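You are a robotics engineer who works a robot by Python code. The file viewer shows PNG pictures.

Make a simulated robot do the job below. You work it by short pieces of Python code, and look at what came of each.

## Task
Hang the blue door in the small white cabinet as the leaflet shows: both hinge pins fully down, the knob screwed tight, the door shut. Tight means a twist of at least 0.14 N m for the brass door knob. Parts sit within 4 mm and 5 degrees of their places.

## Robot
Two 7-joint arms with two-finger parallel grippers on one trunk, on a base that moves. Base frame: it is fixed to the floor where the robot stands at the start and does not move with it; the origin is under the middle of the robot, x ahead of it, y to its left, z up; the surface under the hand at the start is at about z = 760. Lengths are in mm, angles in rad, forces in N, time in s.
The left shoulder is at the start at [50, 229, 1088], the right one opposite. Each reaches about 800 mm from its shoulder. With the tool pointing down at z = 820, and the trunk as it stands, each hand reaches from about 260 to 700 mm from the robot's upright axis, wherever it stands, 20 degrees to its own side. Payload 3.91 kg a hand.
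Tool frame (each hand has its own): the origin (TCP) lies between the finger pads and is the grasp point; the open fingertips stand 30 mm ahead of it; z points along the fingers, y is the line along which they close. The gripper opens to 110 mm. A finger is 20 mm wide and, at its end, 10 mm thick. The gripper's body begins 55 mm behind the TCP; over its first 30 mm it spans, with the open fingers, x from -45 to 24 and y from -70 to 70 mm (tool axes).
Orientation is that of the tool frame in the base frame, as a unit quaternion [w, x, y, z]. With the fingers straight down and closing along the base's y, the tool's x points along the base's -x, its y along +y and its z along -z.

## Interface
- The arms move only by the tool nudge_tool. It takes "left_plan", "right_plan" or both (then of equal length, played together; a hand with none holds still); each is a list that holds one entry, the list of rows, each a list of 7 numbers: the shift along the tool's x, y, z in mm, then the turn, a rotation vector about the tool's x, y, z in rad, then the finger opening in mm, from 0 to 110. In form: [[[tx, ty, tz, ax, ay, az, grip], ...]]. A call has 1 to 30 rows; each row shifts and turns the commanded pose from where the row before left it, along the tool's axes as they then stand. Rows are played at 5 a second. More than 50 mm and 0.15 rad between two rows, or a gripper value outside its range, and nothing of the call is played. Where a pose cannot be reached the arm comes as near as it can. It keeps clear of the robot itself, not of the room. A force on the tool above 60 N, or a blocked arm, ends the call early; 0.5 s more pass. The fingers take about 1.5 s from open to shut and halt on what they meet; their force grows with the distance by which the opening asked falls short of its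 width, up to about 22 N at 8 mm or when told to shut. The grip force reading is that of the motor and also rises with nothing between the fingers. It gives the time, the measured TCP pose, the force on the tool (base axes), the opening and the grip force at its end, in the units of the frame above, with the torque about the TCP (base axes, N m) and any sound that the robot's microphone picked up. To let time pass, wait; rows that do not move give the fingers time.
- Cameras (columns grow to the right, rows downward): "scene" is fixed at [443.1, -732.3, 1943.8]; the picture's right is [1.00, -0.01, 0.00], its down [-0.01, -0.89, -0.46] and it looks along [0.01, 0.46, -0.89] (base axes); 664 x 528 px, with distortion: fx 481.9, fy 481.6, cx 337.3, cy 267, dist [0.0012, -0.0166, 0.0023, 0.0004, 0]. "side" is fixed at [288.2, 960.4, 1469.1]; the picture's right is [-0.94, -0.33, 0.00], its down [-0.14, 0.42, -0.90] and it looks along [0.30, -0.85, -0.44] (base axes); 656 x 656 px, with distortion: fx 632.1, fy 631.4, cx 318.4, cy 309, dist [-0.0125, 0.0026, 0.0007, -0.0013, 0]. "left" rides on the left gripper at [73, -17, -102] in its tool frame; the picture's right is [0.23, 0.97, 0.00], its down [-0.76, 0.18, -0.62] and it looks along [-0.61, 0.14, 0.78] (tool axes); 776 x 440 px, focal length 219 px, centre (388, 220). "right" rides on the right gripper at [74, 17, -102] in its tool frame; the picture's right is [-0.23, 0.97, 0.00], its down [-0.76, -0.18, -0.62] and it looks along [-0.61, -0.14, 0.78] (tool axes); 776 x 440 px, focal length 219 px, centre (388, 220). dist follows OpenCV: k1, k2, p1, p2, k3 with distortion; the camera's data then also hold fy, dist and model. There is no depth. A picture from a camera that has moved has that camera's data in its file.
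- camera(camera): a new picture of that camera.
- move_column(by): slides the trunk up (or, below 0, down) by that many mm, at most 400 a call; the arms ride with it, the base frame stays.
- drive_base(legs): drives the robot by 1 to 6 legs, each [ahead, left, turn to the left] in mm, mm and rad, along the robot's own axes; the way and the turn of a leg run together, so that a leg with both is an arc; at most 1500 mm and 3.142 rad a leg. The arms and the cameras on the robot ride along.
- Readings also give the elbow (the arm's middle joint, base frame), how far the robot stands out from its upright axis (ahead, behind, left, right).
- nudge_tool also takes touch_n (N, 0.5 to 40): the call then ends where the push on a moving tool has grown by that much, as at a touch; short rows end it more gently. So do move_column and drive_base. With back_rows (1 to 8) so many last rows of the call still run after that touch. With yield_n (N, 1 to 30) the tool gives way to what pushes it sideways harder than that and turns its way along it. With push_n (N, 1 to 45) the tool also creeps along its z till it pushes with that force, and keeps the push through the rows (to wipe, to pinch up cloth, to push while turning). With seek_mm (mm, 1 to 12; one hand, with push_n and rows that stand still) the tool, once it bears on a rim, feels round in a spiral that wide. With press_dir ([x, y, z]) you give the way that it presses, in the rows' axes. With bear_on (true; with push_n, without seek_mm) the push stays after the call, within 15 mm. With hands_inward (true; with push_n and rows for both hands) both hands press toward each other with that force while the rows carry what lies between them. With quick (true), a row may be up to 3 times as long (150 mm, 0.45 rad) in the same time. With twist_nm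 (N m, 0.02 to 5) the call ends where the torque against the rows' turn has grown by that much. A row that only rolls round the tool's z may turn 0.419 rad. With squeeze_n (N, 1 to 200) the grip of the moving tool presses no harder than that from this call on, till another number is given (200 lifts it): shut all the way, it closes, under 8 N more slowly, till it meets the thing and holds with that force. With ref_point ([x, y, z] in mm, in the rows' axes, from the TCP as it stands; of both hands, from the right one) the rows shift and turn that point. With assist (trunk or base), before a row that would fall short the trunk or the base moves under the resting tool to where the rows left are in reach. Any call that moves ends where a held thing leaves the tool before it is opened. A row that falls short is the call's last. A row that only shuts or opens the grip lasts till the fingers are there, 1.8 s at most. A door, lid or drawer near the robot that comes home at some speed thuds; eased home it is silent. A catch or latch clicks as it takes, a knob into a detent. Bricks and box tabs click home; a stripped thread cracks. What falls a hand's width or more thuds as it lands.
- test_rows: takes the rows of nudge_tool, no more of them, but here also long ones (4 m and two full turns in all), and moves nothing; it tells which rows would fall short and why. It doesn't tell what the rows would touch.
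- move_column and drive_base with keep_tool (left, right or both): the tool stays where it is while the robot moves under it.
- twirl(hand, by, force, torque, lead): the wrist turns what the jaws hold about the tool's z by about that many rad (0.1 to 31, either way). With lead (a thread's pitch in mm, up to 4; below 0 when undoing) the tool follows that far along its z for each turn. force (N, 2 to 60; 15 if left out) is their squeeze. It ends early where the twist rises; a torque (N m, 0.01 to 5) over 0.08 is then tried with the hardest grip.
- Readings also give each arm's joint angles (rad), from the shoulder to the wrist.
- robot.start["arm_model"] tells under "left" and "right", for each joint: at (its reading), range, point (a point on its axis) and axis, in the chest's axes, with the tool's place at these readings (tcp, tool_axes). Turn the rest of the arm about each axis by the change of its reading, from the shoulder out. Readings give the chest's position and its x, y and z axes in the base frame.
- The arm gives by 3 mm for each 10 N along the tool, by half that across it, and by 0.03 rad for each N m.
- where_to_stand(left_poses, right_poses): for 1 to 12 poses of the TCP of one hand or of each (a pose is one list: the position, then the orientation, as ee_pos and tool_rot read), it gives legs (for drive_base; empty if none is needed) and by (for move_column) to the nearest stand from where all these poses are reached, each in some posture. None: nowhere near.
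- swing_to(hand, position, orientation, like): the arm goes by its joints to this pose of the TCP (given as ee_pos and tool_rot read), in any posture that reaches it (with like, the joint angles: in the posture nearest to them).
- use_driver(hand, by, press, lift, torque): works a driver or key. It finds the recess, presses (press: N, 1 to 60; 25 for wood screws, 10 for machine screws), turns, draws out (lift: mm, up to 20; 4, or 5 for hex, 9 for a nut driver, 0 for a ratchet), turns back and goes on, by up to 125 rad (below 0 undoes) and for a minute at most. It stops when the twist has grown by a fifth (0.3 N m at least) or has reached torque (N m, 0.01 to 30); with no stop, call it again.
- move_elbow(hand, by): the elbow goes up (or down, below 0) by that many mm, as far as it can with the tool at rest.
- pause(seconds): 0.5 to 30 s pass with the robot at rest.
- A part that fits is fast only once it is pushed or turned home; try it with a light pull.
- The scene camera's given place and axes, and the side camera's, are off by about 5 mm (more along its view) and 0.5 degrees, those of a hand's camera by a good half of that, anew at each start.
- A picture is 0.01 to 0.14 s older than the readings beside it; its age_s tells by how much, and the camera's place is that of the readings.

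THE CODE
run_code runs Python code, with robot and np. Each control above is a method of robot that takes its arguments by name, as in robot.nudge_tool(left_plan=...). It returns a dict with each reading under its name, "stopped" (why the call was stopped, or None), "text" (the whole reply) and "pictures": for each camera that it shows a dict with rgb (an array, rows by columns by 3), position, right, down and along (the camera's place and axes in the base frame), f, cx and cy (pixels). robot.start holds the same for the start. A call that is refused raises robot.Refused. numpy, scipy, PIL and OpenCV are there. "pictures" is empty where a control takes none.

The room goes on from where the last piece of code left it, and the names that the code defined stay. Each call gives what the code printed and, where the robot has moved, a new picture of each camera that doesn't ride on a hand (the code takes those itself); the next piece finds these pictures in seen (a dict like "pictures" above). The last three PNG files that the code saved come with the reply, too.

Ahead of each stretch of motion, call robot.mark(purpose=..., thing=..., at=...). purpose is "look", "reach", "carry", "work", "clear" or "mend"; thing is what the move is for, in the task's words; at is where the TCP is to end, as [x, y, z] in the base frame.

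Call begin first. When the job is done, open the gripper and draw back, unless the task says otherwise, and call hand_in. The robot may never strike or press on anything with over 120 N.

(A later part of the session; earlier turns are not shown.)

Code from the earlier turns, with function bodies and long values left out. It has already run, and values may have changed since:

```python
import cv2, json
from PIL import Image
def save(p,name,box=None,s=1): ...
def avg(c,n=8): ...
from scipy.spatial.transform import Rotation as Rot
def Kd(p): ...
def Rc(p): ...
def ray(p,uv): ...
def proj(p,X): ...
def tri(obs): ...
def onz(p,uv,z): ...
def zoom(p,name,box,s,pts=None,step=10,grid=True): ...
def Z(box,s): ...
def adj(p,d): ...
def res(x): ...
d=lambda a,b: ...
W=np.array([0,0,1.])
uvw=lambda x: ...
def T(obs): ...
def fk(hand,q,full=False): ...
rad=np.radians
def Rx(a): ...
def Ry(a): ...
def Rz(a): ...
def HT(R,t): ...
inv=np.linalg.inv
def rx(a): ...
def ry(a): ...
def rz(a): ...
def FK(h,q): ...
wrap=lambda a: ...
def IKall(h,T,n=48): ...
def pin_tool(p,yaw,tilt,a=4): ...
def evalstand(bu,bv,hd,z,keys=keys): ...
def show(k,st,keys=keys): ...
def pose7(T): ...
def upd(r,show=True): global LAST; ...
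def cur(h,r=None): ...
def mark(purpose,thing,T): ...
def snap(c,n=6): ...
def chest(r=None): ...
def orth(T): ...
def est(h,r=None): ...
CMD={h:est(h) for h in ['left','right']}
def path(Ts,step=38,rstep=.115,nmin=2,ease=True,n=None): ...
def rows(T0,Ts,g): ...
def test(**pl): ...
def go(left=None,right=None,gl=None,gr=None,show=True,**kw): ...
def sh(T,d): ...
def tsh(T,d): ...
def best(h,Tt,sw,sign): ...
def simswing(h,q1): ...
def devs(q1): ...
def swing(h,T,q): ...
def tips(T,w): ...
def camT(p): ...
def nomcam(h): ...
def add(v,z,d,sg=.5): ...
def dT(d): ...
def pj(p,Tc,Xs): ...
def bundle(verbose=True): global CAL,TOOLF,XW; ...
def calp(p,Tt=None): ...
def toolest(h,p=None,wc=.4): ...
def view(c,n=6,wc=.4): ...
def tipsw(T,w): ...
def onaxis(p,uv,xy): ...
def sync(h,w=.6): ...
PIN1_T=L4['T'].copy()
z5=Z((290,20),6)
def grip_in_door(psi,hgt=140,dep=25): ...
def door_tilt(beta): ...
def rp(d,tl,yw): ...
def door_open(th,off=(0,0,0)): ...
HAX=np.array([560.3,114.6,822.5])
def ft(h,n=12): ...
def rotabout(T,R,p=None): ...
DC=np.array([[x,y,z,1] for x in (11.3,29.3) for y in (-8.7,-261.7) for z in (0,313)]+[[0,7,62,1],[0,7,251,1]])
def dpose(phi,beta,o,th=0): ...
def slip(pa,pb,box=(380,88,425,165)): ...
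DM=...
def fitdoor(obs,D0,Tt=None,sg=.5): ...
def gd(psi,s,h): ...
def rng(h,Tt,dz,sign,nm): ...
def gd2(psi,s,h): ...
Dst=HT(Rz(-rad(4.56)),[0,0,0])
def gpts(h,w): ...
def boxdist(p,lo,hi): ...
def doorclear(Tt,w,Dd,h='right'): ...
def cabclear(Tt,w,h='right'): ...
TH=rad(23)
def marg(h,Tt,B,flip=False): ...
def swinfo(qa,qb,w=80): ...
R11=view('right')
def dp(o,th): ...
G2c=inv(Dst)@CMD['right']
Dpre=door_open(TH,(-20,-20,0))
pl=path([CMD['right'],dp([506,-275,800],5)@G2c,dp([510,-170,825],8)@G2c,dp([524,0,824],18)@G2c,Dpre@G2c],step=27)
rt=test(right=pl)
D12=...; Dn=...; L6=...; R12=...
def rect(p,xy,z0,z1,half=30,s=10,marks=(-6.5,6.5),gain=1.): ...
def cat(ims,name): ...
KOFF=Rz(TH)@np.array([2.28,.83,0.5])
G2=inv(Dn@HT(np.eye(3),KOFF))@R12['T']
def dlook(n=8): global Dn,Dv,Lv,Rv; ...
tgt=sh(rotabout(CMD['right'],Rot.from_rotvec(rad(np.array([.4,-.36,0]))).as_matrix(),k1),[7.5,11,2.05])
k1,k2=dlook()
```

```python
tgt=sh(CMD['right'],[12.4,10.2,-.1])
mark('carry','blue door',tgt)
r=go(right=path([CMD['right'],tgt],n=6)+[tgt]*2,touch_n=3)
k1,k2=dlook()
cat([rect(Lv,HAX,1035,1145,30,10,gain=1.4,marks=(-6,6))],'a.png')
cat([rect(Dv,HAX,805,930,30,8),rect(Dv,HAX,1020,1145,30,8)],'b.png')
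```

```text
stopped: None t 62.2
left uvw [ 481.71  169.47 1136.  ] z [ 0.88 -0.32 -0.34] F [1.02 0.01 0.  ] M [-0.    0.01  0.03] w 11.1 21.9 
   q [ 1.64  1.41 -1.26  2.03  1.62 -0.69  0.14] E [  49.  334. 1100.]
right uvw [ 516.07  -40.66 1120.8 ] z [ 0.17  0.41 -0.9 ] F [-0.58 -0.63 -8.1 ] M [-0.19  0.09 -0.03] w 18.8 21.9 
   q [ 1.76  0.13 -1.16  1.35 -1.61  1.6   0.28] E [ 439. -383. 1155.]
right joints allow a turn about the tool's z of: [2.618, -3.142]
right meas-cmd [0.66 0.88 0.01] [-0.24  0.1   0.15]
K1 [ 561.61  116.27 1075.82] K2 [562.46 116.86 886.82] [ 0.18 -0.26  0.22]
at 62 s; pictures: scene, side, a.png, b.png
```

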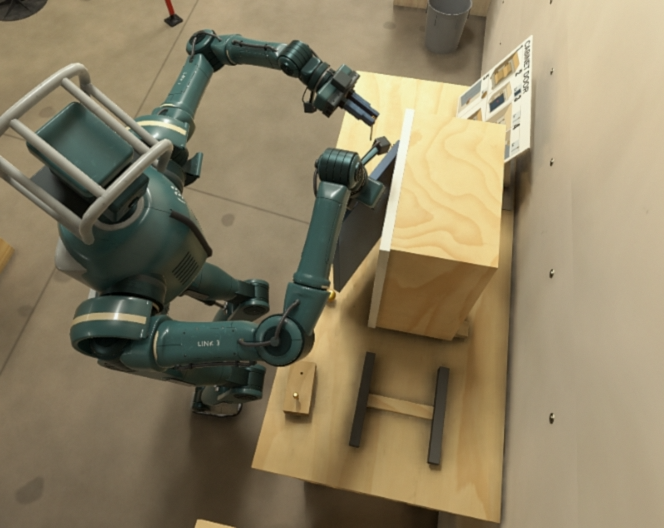

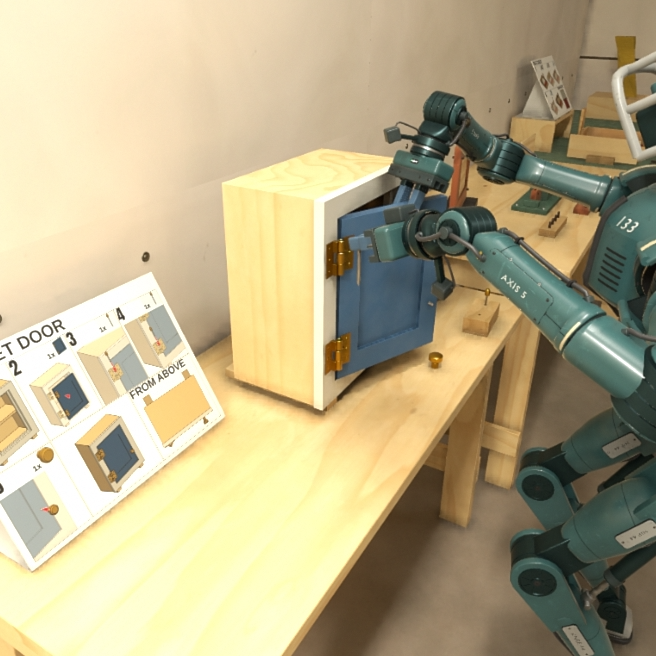

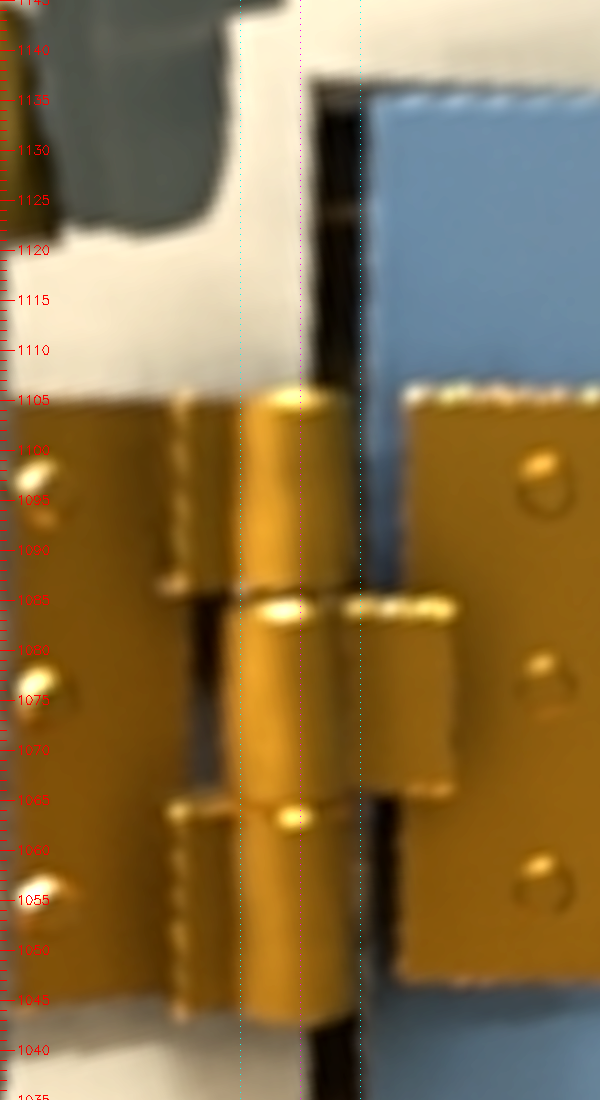

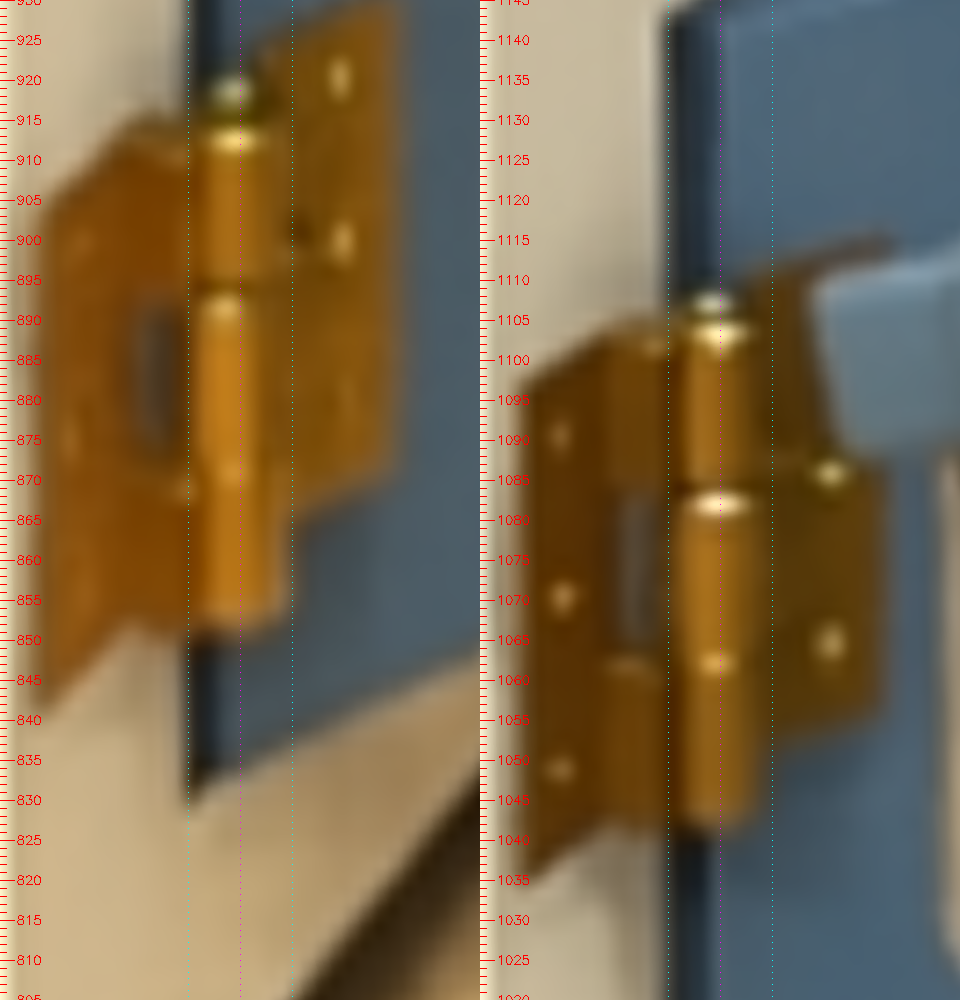

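```python
b=Z((300,170),5)
tip,e=tri([(Lv,z5(782,174)),(Dv,b(291,578))]);print(tip,e)
hb,e=tri([(Lv,z5(623,893)),(Dv,b(293.5,400))]);print(hb,e)
Tl=Lv['T'];print('tip',inv(Tl)@np.r_[tip,1],'hb',inv(Tl)@np.r_[hb,1],np.linalg.norm(tip-hb))
print('from pick',inv(PIN1_T)@[438.5,-349.9,826.7,1],inv(PIN1_T)@[438.5,-349.9,766,1])
hbp=(Tl@inv(PIN1_T)@[438.5,-349.9,826.7,1])[:3];print(hbp,(Tl@inv(PIN1_T)@[438.5,-349.9,766,1])[:3])
Sv=view('scene')
cat([rect(Lv,hbp,1045,1145,15,10,gain=1.2,marks=(-2.5,2.5)),rect(Dv,hbp,1045,1145,15,10,marks=(-2.5,2.5)),rect(Sv,hbp,1045,1145,15,10,marks=(-2.5,2.5))],'a.png')
```

```text
[ 502.79  161.07 1053.81] [[0.2, -0.6], [-0.0, -0.2]]
[ 503.63  161.25 1114.97] [[0.7, -0.8], [0.2, -0.4]]
tip [69.58 -0.23 48.83  1.  ] hb [11.87  0.02 28.56  1.  ] 61.168078607441934
from pick [10.98  0.75 28.36  1.  ] [68.04  0.68 49.07  1.  ]
[ 503.99  161.89 1115.87] [ 503.81  161.67 1055.17]
at 62 s; pictures: a.png
```

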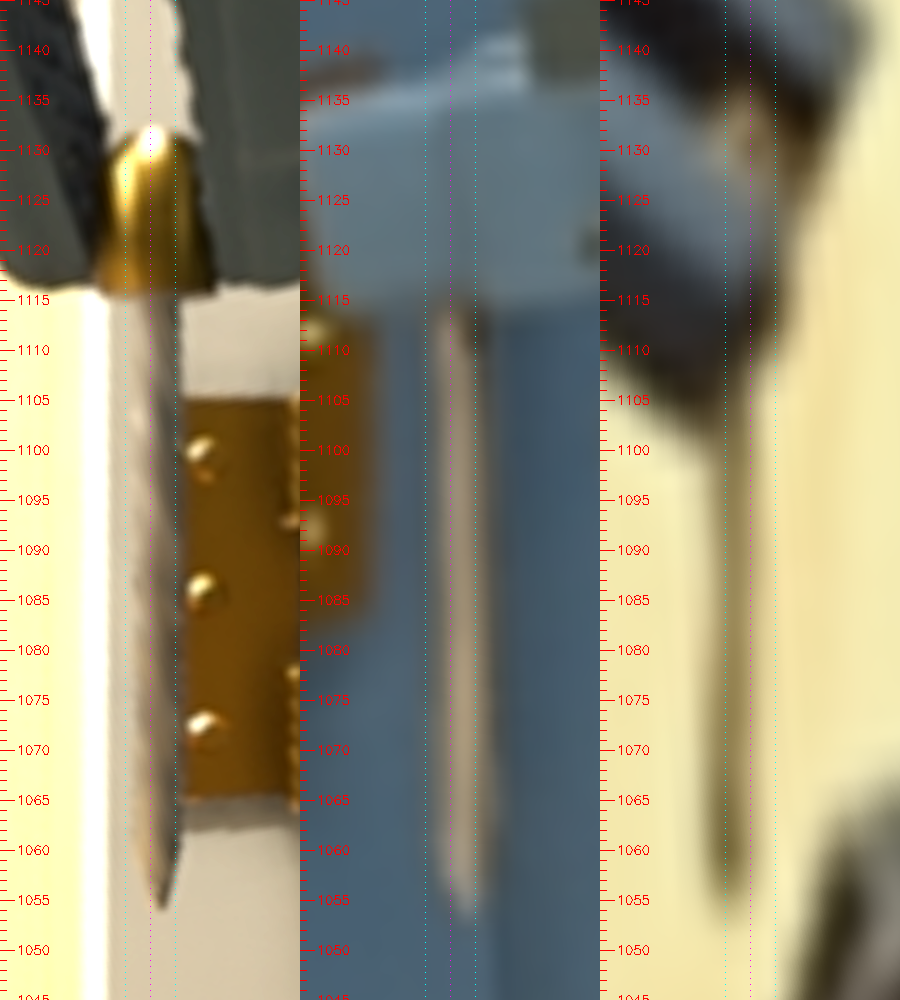

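```python
TIP=np.array([69.4,-.2,48.8]);HB=np.array([11.6,0,28.5])
def pin_at(p,yaw,TIP=None,HB=None):
    TIP=globals()['TIP'] if TIP is None else TIP;HB=globals()['HB'] if HB is None else HB
    R=pin_tool([0,0,0],rad(yaw),rad(20))[:3,:3];d=R@(TIP-HB);d/=np.linalg.norm(d)
    R=Rot.from_rotvec(np.cross(d,[0,0,-1])).as_matrix()@R;return HT(R,np.array(p)-R@TIP)
CMD['left']=Lv['T'].copy()
Lt=pin_at([560.2,114.8,1109.5],10)
pl=path([CMD['left'],pin_at([538,124,1111],-1),Lt],step=22,rstep=.09)
from scipy.spatial.distance import cdist
pr=(gpts('right',19)@est('right').T)[:,:3]
print([round(cdist((gpts('left',12)@t.T)[:,:3],pr).min()) for t in pl+[sh(Lt,[0,0,-65])]])
rt=test(left=pl+[sh(Lt,[0,0,-66])])
if 'every row' in rt['text']:
    mark('carry','hinge pin',sh(Lt,[0,0,-65]))
    r=go(left=pl+[Lt]*2)
    k1,k2=dlook();Sv=view('scene');print('tip',Lv['T']@np.r_[TIP,1])
    cat([rect(Lv,HAX,1075,1195,20,10,gain=1.3,marks=(-6,6)),rect(Dv,HAX,1075,1195,20,10,marks=(-6,6)),rect(Sv,HAX,1075,1195,20,10,marks=(-6,6))],'a.png')
    zoom(Lv,'c.png',(0,0,776,440),2,step=50)
```

```text
[144, 131, 116, 97, 82, 69, 60, 56, 55]
every row is in reach
stopped: None t 64.3
left uvw [ 538.09  110.94 1191.  ] z [ 0.93  0.16 -0.33] F [0.59 0.12 0.4 ] M [-0.01 -0.03  0.01] w 11.1 22.8 
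   q [ 1.82  0.94 -1.3   2.02  0.84 -1.3   1.07] E [ 183.  293. 1145.]
right uvw [ 515.94  -40.48 1120.8 ] z [ 0.18  0.41 -0.9 ] F [-0.96  0.21 -7.3 ] M [-0.19  0.07 -0.02] w 18.8 22.1 
   q [ 1.76  0.13 -1.16  1.35 -1.61  1.6   0.28] E [ 439. -383. 1155.]
left joints allow a turn about the tool's z of: [4.538, -3.316]
left meas-cmd [ 0.23  0.2  -0.03] [-0.26 -0.02  0.02]
K1 [ 561.52  116.47 1076.03] K2 [562.57 117.24 887.03] [ 0.23 -0.32  0.24]
tip [ 560.35  114.66 1109.42    1.  ]
at 64 s; pictures: scene, side, a.png, c.png
```

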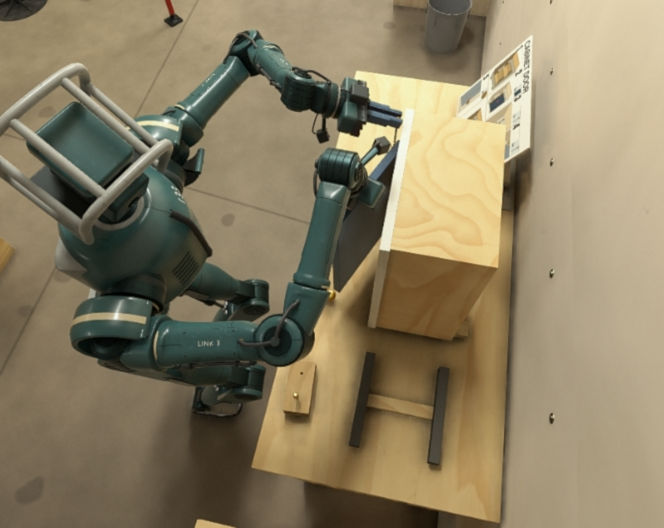

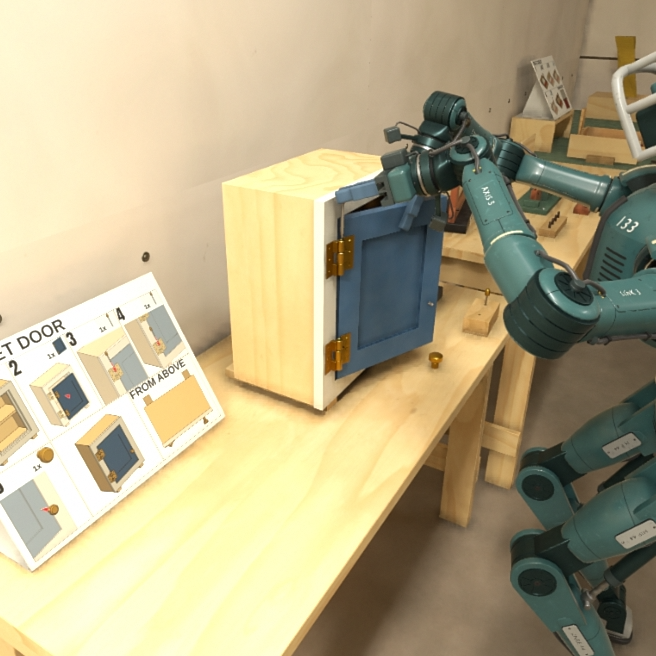

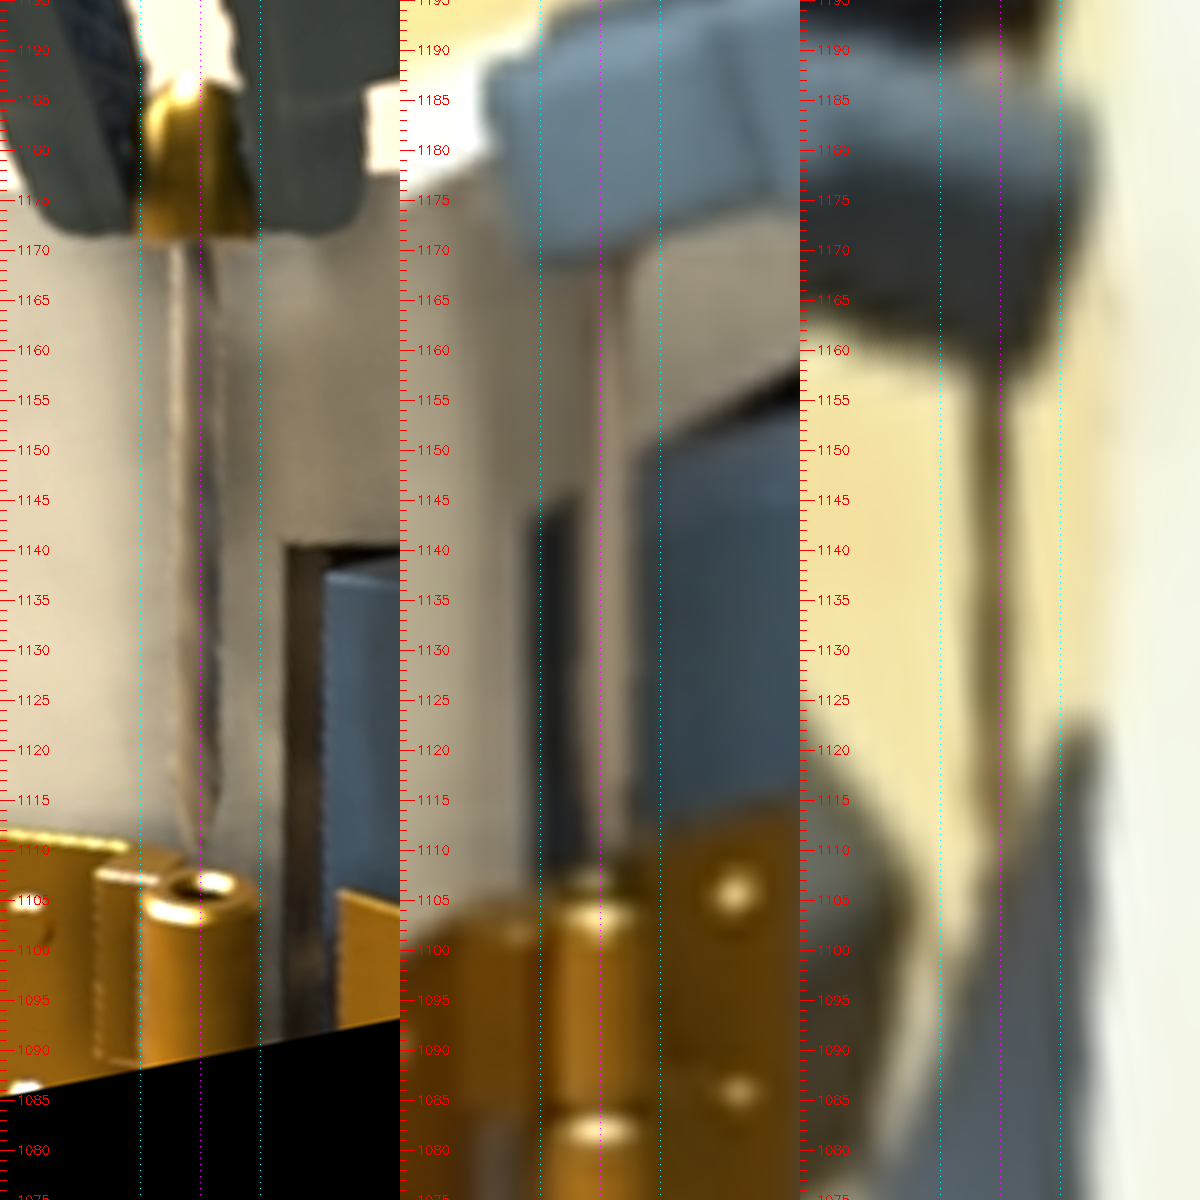

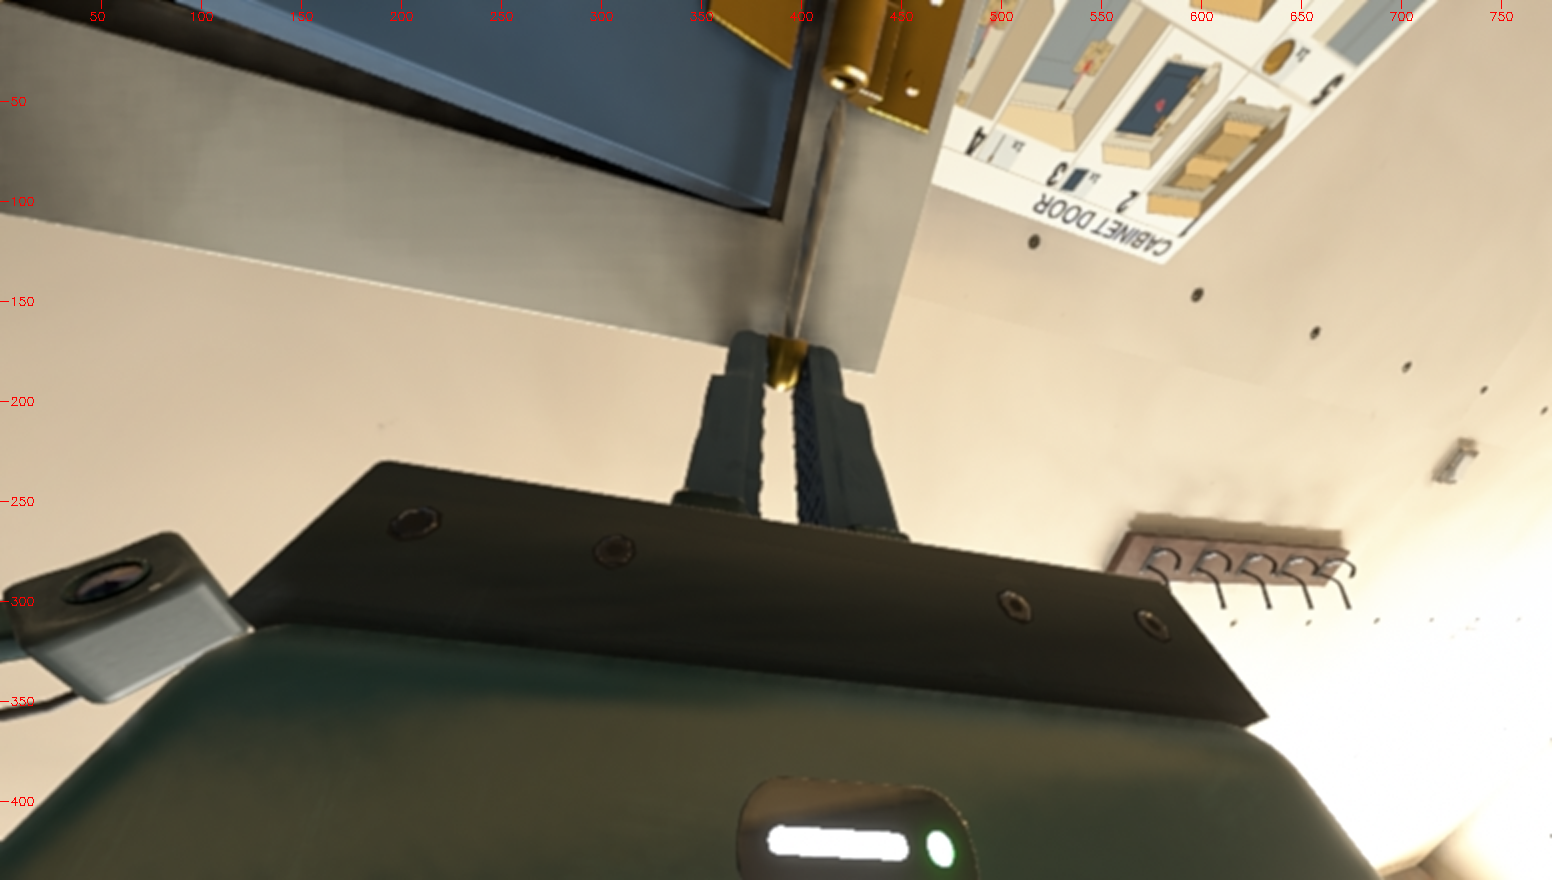

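```python
A=sh(CMD['left'],[.3,0,0])
mark('work','upper hinge pin',sh(A,[0,0,-65]))
pl=[sh(A,[0,0,-d]) for d in [2,4,6,9,12,16,20,23,26,29,32,36,40,43,46,49,52,52,52]]
r=go(left=pl,touch_n=6)
k1,k2=dlook();print('tip',Lv['T']@np.r_[TIP,1])
cat([rect(Lv,HAX,1035,1155,25,10,gain=1.3,marks=(-6,6)),rect(Dv,HAX,1035,1155,25,10,marks=(-6,6))],'a.png')
```

```text
stopped: stopped in row 16 (left hand): the force on the tool changed by as much as was asked; the commanded pose now lies on the row's line, as far along as the tool got t 68.0
left uvw [ 537.3   110.78 1150.1 ] z [ 0.93  0.16 -0.33] F [-1.37 -0.29 -1.2 ] M [ 0.02 -0.03 -0.06] w 11.3 22.5 
   q [ 1.73  0.98 -1.32  2.09  0.74 -1.26  1.14] E [ 175.  303. 1122.]
right uvw [ 516.45  -40.99 1120.9 ] z [ 0.18  0.41 -0.9 ] F [ 1.59 -0.28 -5.8 ] M [-0.22  0.18 -0.18] w 18.8 22.2 
   q [ 1.76  0.13 -1.16  1.35 -1.61  1.6   0.29] E [ 441. -383. 1154.]
left joints allow a turn about the tool's z of: [4.712, -3.316]
stopped in row 16 (left hand): the force on the tool changed by as much as was asked; the commanded pose now lies on the row's line, as far along as the tool got
left meas-cmd [-0.73  0.16 11.35] [-0.36 -0.37  0.05]
K1 [ 562.61  116.02 1075.42] K2 [563.19 116.58 886.42] [ 0.17 -0.18 -0.08]
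tip [ 560.48  114.41 1068.93    1.  ]
at 68 s; pictures: scene, side, a.png
```

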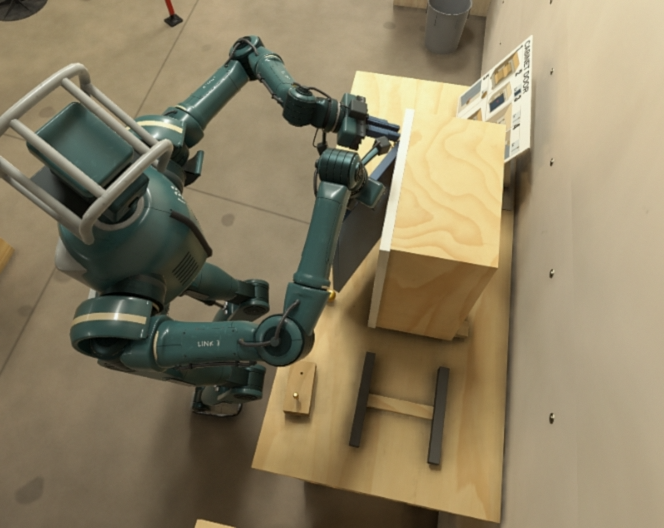

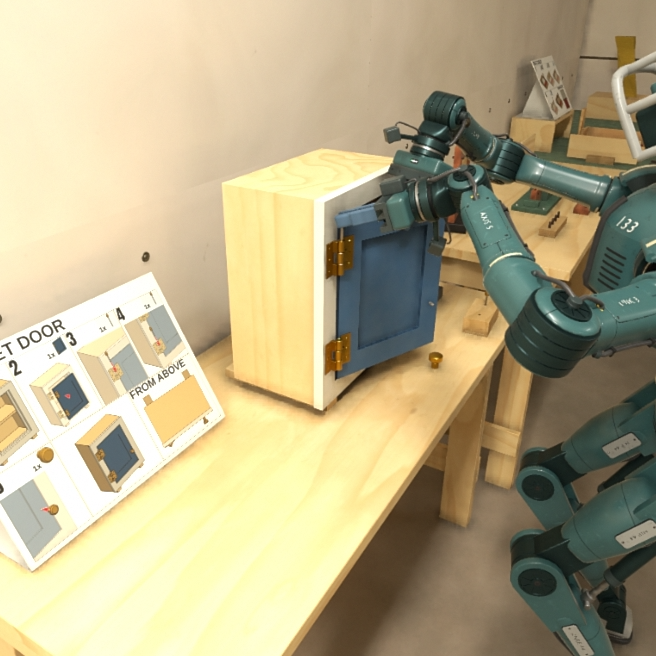

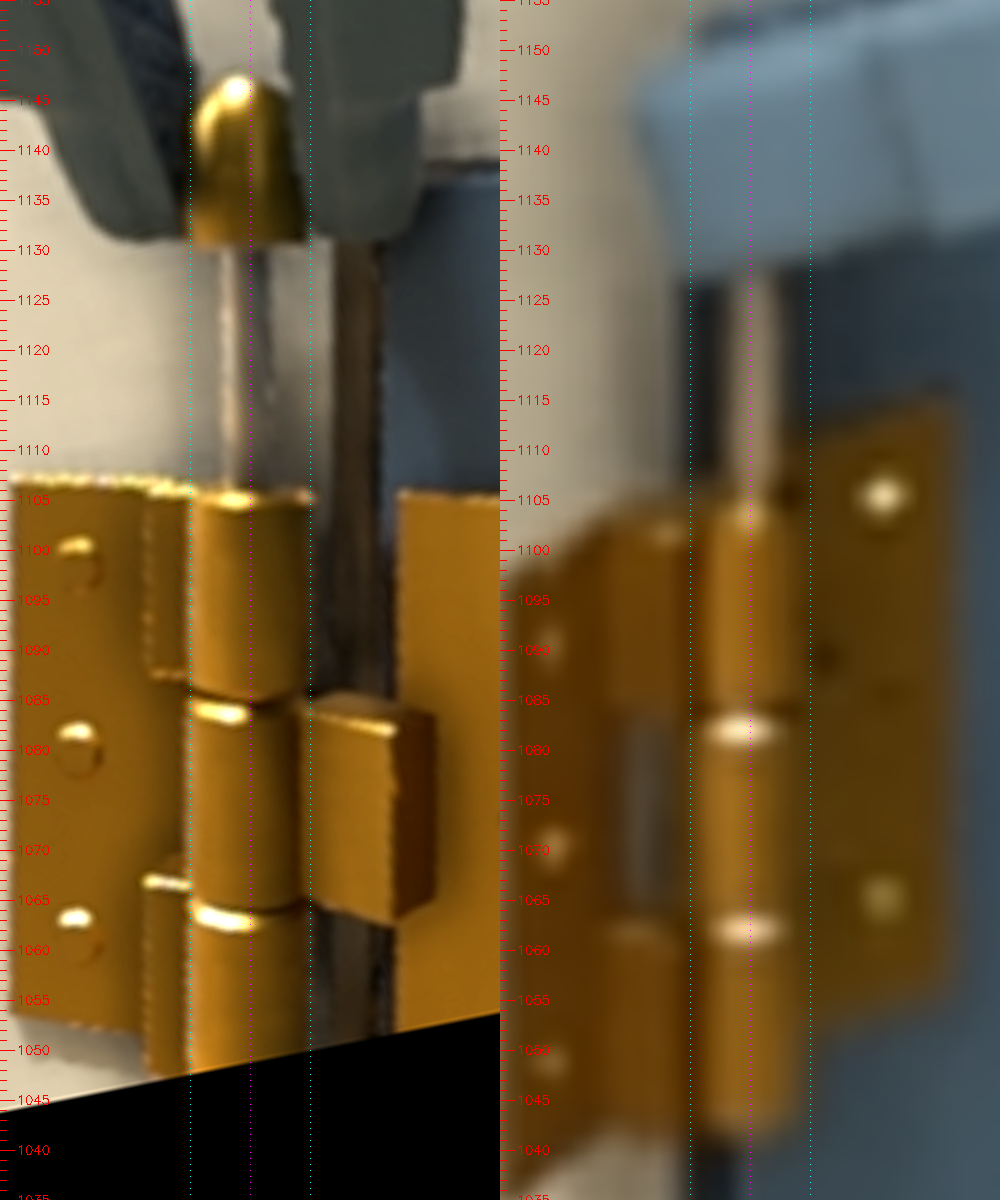

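```python
A=CMD['left'];hbw=(A@np.r_[HB,1])[:3];print(hbw)
def lw(yaw,dz): return sh(rotabout(A,Rz(rad(yaw)),hbw),[0,0,-dz])
pl=[lw(y,d) for y,d in [(-2,0),(-6,.5),(-10,1.5),(-14,3),(-18,5),(-20.5,7.5),(-21.5,10),(-21.5,13),(-21.5,16),(-21.5,19),(-21.5,21),(-21.5,22.5),(-21.5,24),(-21.5,25),(-21.5,26),(-21.5,27),(-21.5,28)]]
rt=test(left=pl)
if 'every row' in rt['text']:
    r=go(left=pl,touch_n=7)
    k1,k2=dlook();print('tip',Lv['T']@np.r_[TIP,1],'hb',Lv['T']@np.r_[HB,1])
    cat([rect(Lv,HAX,1035,1155,25,10,gain=1.3,marks=(-6,6)),rect(Dv,HAX,1035,1155,25,10,marks=(-6,6))],'a.png')
```

```text
[ 559.9   114.85 1130.23]
every row is in reach
stopped: stopped in row 9 (left hand): the force on the tool changed by as much as was asked; the commanded pose now lies on the row's line, as far along as the tool got t 70.4
left uvw [ 537.33  119.37 1141.9 ] z [ 0.93 -0.19 -0.33] F [-1.23 -0.46  0.4 ] M [ 0.07 -0.17  0.05] w 11.2 21.7 
   q [ 1.66  1.15 -1.28  2.01  1.1  -0.81  0.67] E [ 133.  318. 1108.]
right uvw [ 515.88  -41.21 1120.4 ] z [ 0.18  0.41 -0.89] F [ 1.26 -0.14 -7.7 ] M [-0.17  0.06 -0.11] w 18.8 21.7 
   q [ 1.76  0.13 -1.16  1.35 -1.61  1.59  0.29] E [ 439. -385. 1157.]
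left joints allow a turn about the tool's z of: [3.84, -2.443]
stopped in row 9 (left hand): the force on the tool changed by as much as was asked; the commanded pose now lies on the row's line, as far along as the tool got
left meas-cmd [-0.04 -0.33 19.43] [ 0.34 -0.15 -0.08]
K1 [ 562.02  116.05 1075.82] K2 [562.61 117.46 886.83] [ 0.43 -0.18 -0.17]
tip [ 560.42  114.57 1060.47    1.  ] hb [ 560.04  114.69 1121.73    1.  ]
at 70 s; pictures: scene, side, a.png
```

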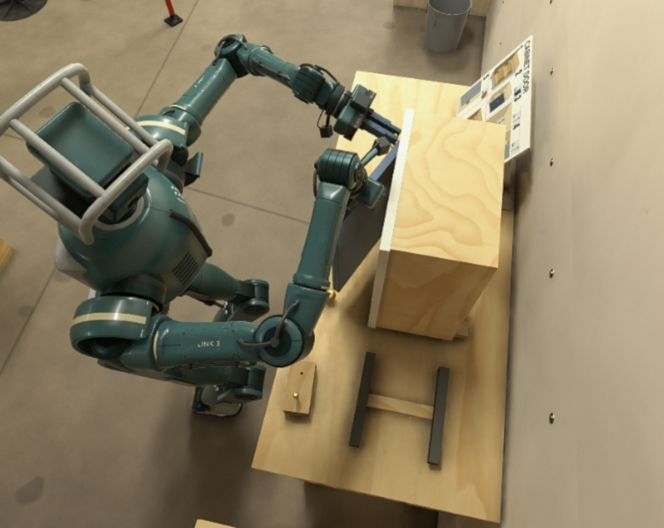

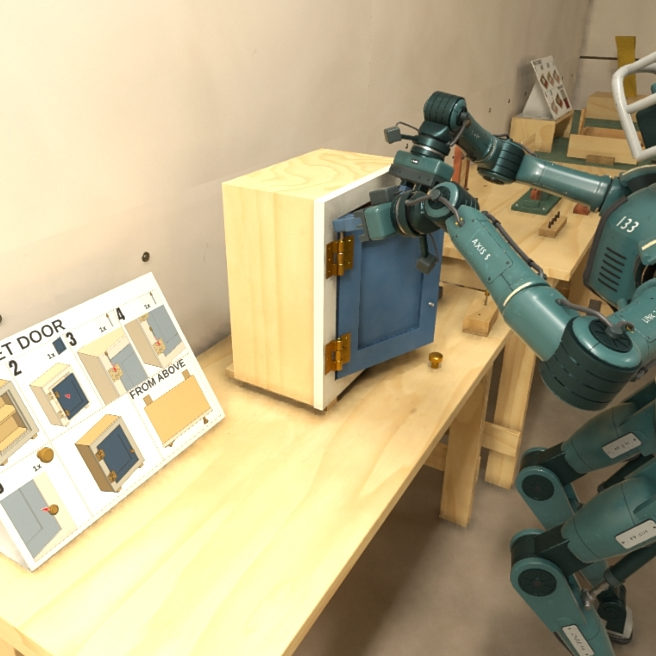

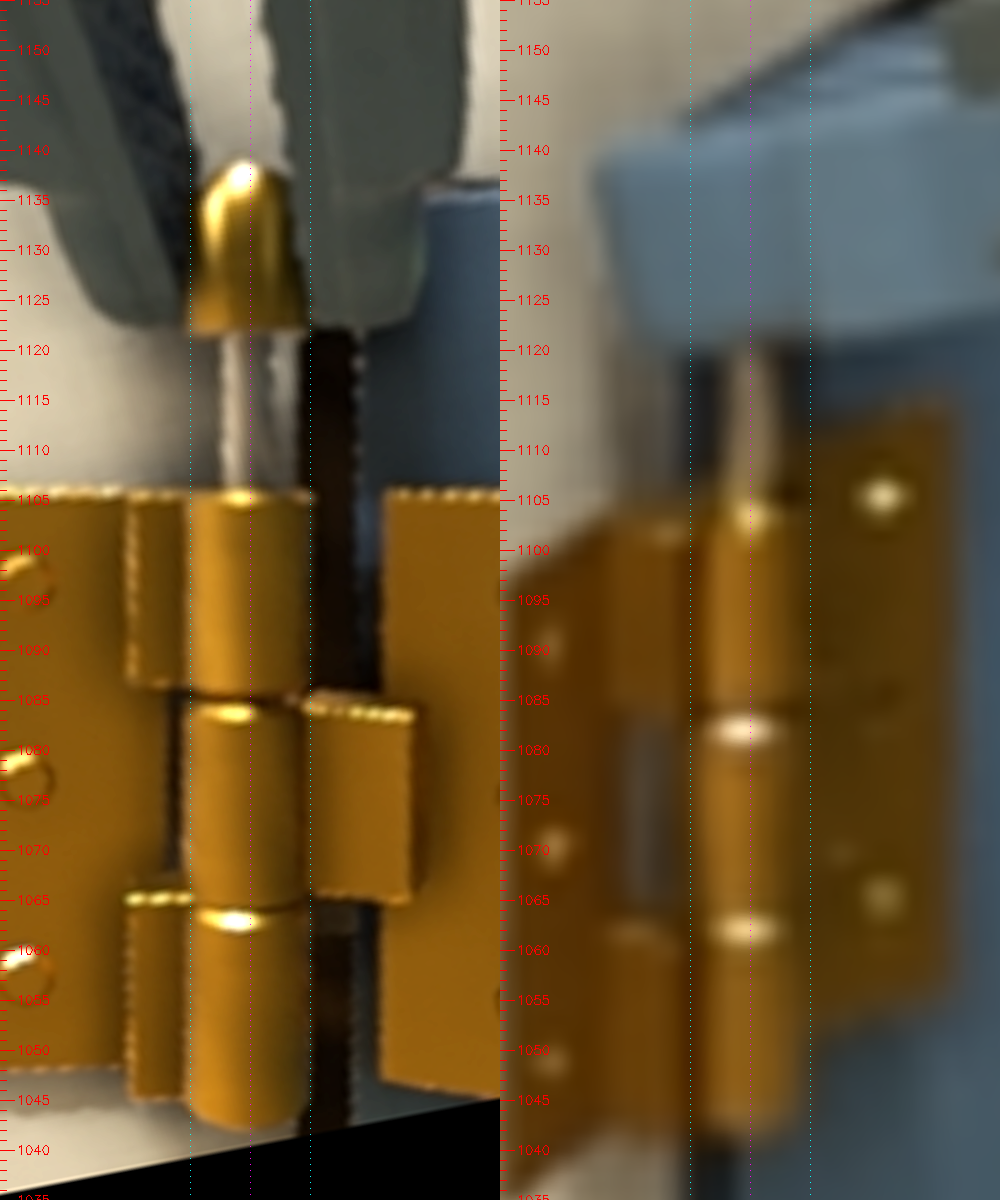

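```python
A=CMD['left'];hc=(A@np.r_[HB,1])[:3]+[0,0,5]
B_=sh(rotabout(A,Rot.from_rotvec(-A[:3,1]*rad(6)).as_matrix(),hc),[-.5,0,0]);print(B_[:3,2])
r=go(left=[A]+path([A,B_],n=2),gl=17)
k1,k2=dlook()
cat([rect(Lv,HAX,1035,1155,25,10,gain=1.3,marks=(-6,6)),rect(Dv,HAX,1035,1155,25,10,marks=(-6,6))],'a.png')
```

```text
[ 0.95 -0.19 -0.22]
stopped: None t 71.6
left uvw [ 536.71  119.44 1140.5 ] z [ 0.95 -0.19 -0.23] F [ 0.65 -0.17  0.3 ] M [0.   0.   0.02] w 17.0 0.1 
   q [ 1.59  1.18 -1.26  2.06  0.95 -0.71  0.77] E [ 118.  322. 1100.]
right uvw [ 515.82  -40.91 1120.4 ] z [ 0.17  0.41 -0.9 ] F [ 0.1  -0.49 -6.7 ] M [-0.17  0.06 -0.01] w 18.8 22.1 
   q [ 1.76  0.13 -1.16  1.35 -1.61  1.59  0.29] E [ 439. -385. 1157.]
left joints allow a turn about the tool's z of: [4.538, -3.665]
left meas-cmd [1.03 0.05 1.28] [-0.    0.56  0.09]
K1 [ 561.58  116.29 1075.64] K2 [561.82 117.4  886.64] [ 0.34 -0.07 -0.03]
at 72 s; pictures: scene, side, a.png
```

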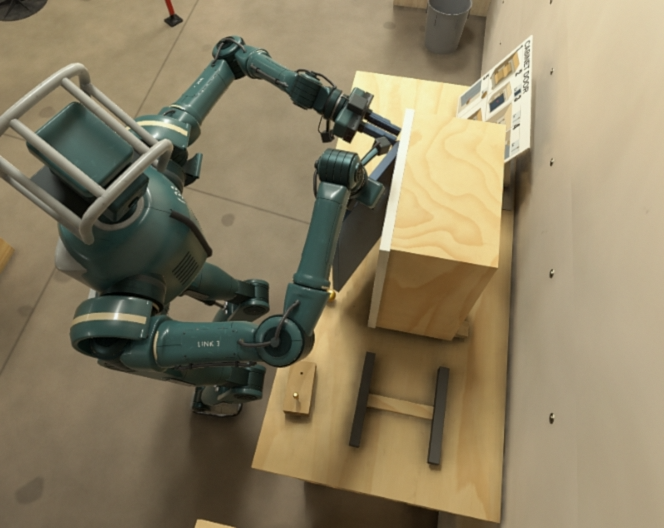

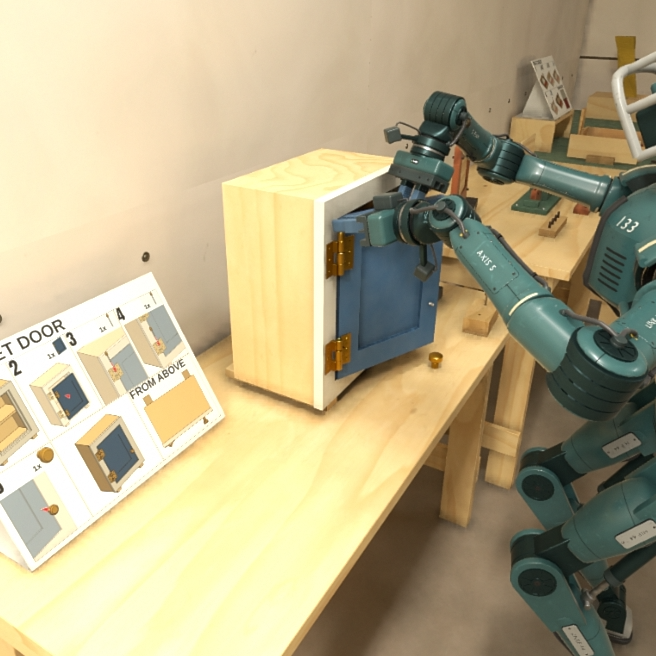

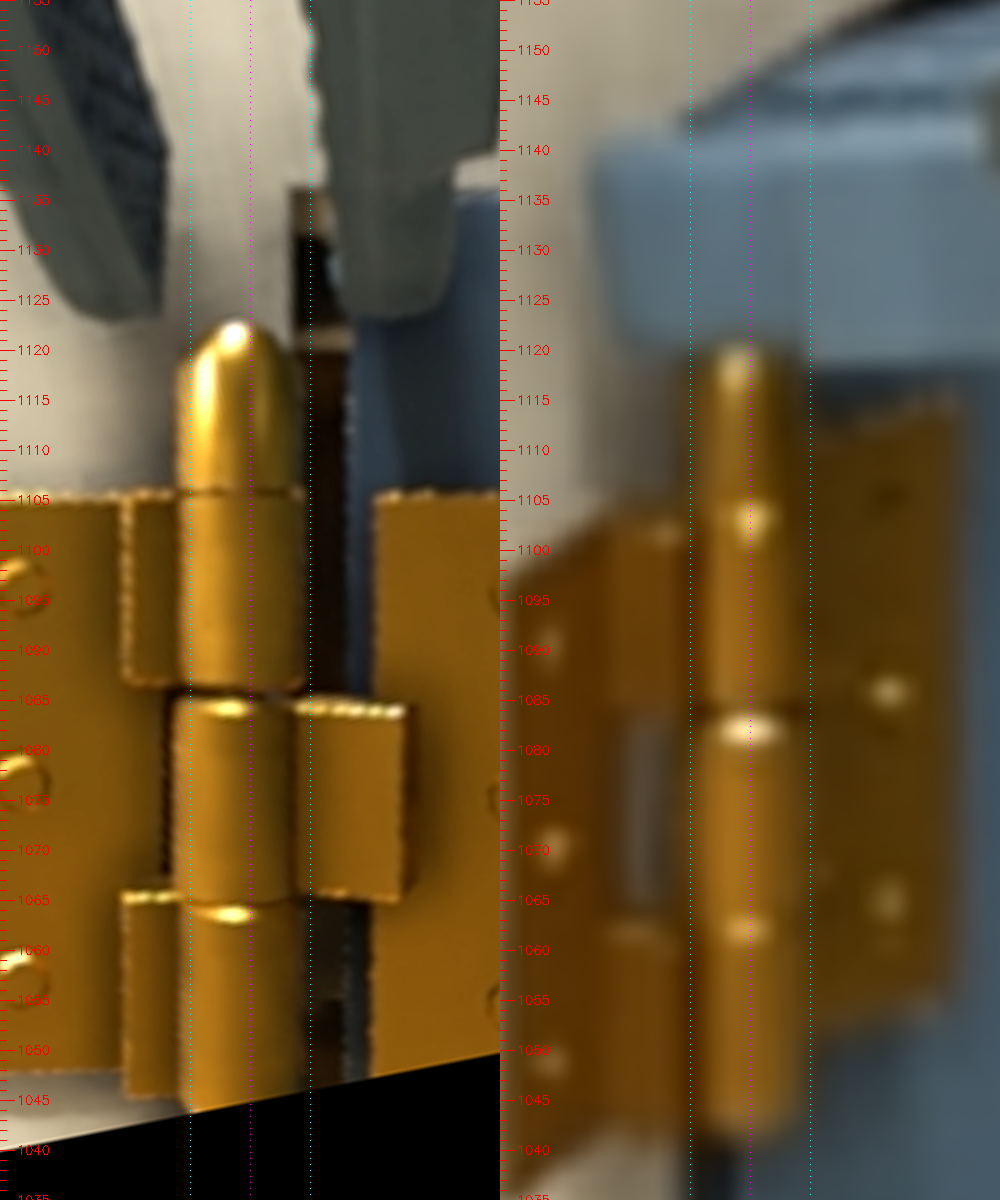

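```python
CMD['left']=Lv['T'].copy()
Lp2=pin_tool([443.0,-409.5,837.2],rad(-48),rad(17),a=4.0)
wp=[CMD['left'],pin_tool([495,108,1100],rad(-22),rad(14)),pin_tool([416,-130,905],rad(-50),rad(17)),sh(tsh(Lp2,[0,0,-60]),[8,10,8]),tsh(Lp2,[0,0,-17])]
pl=path(wp,step=40)
Dn=est('right')@inv(G2)
print(len(pl),[round(doorclear(t,30,Dn,'left')) for t in pl])
print([round(np.linalg.norm((gpts('left',30)@t.T)[:,:3]-[460.5,-134,785],axis=1).min()) for t in pl])
print([round(boxdist((gpts('left',30)@t.T)[:,:3],np.array([404,-444,760]),np.array([475,-320,800]))) for t in pl])
rt=test(left=pl+[Lp2])
if 'every row' in rt['text']:
    mark('reach','second hinge pin',Lp2)
    r=go(left=pl,gl=np.clip(np.linspace(10,70,len(pl)),17,30))
    L7=view('left',wc=.1)
    cat([rect(L7,[443,-409.5],790,870,35,10,marks=(-6,6))],'a.png')
    zoom(L7,'c.png',(0,0,776,440),2,pts=[XW['tc'],XW['pin2'],XW['FBR'],XW['OBR']],step=50)
```

```text
19 [14, 40, 65, 74, 76, 74, 69, 60, 50, 39, 28, 43, 58, 65, 90, 116, 139, 149, 155]
[392, 390, 370, 344, 310, 272, 231, 192, 159, 130, 110, 103, 112, 116, 122, 138, 155, 158, 161]
[510, 507, 492, 470, 438, 399, 356, 311, 266, 224, 188, 153, 119, 88, 68, 59, 49, 38, 31]
every row is in reach
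stopped: None t 75.8
left uvw [ 414.42 -379.3   846.  ] z [ 0.64 -0.71 -0.29] F [-0.19 -0.55  0.7 ] M [-0.02  0.02  0.01] w 30.1 0.1 
   q [ 0.55 -0.01 -1.37  1.81 -0.13 -0.77  0.68] E [212.  34. 823.]
right uvw [ 515.84  -41.01 1120.3 ] z [ 0.17  0.41 -0.9 ] F [-0.48 -0.61 -7.3 ] M [-0.16  0.06 -0.03] w 18.8 22.6 
   q [ 1.76  0.13 -1.16  1.35 -1.61  1.59  0.29] E [ 439. -385. 1157.]
left joints allow a turn about the tool's z of: [5.411, -0.524]
left meas-cmd [-1.08 -0.37 -3.82] [-0.09 -0.04 -0.34]
at 76 s; pictures: scene, side, a.png, c.png
```

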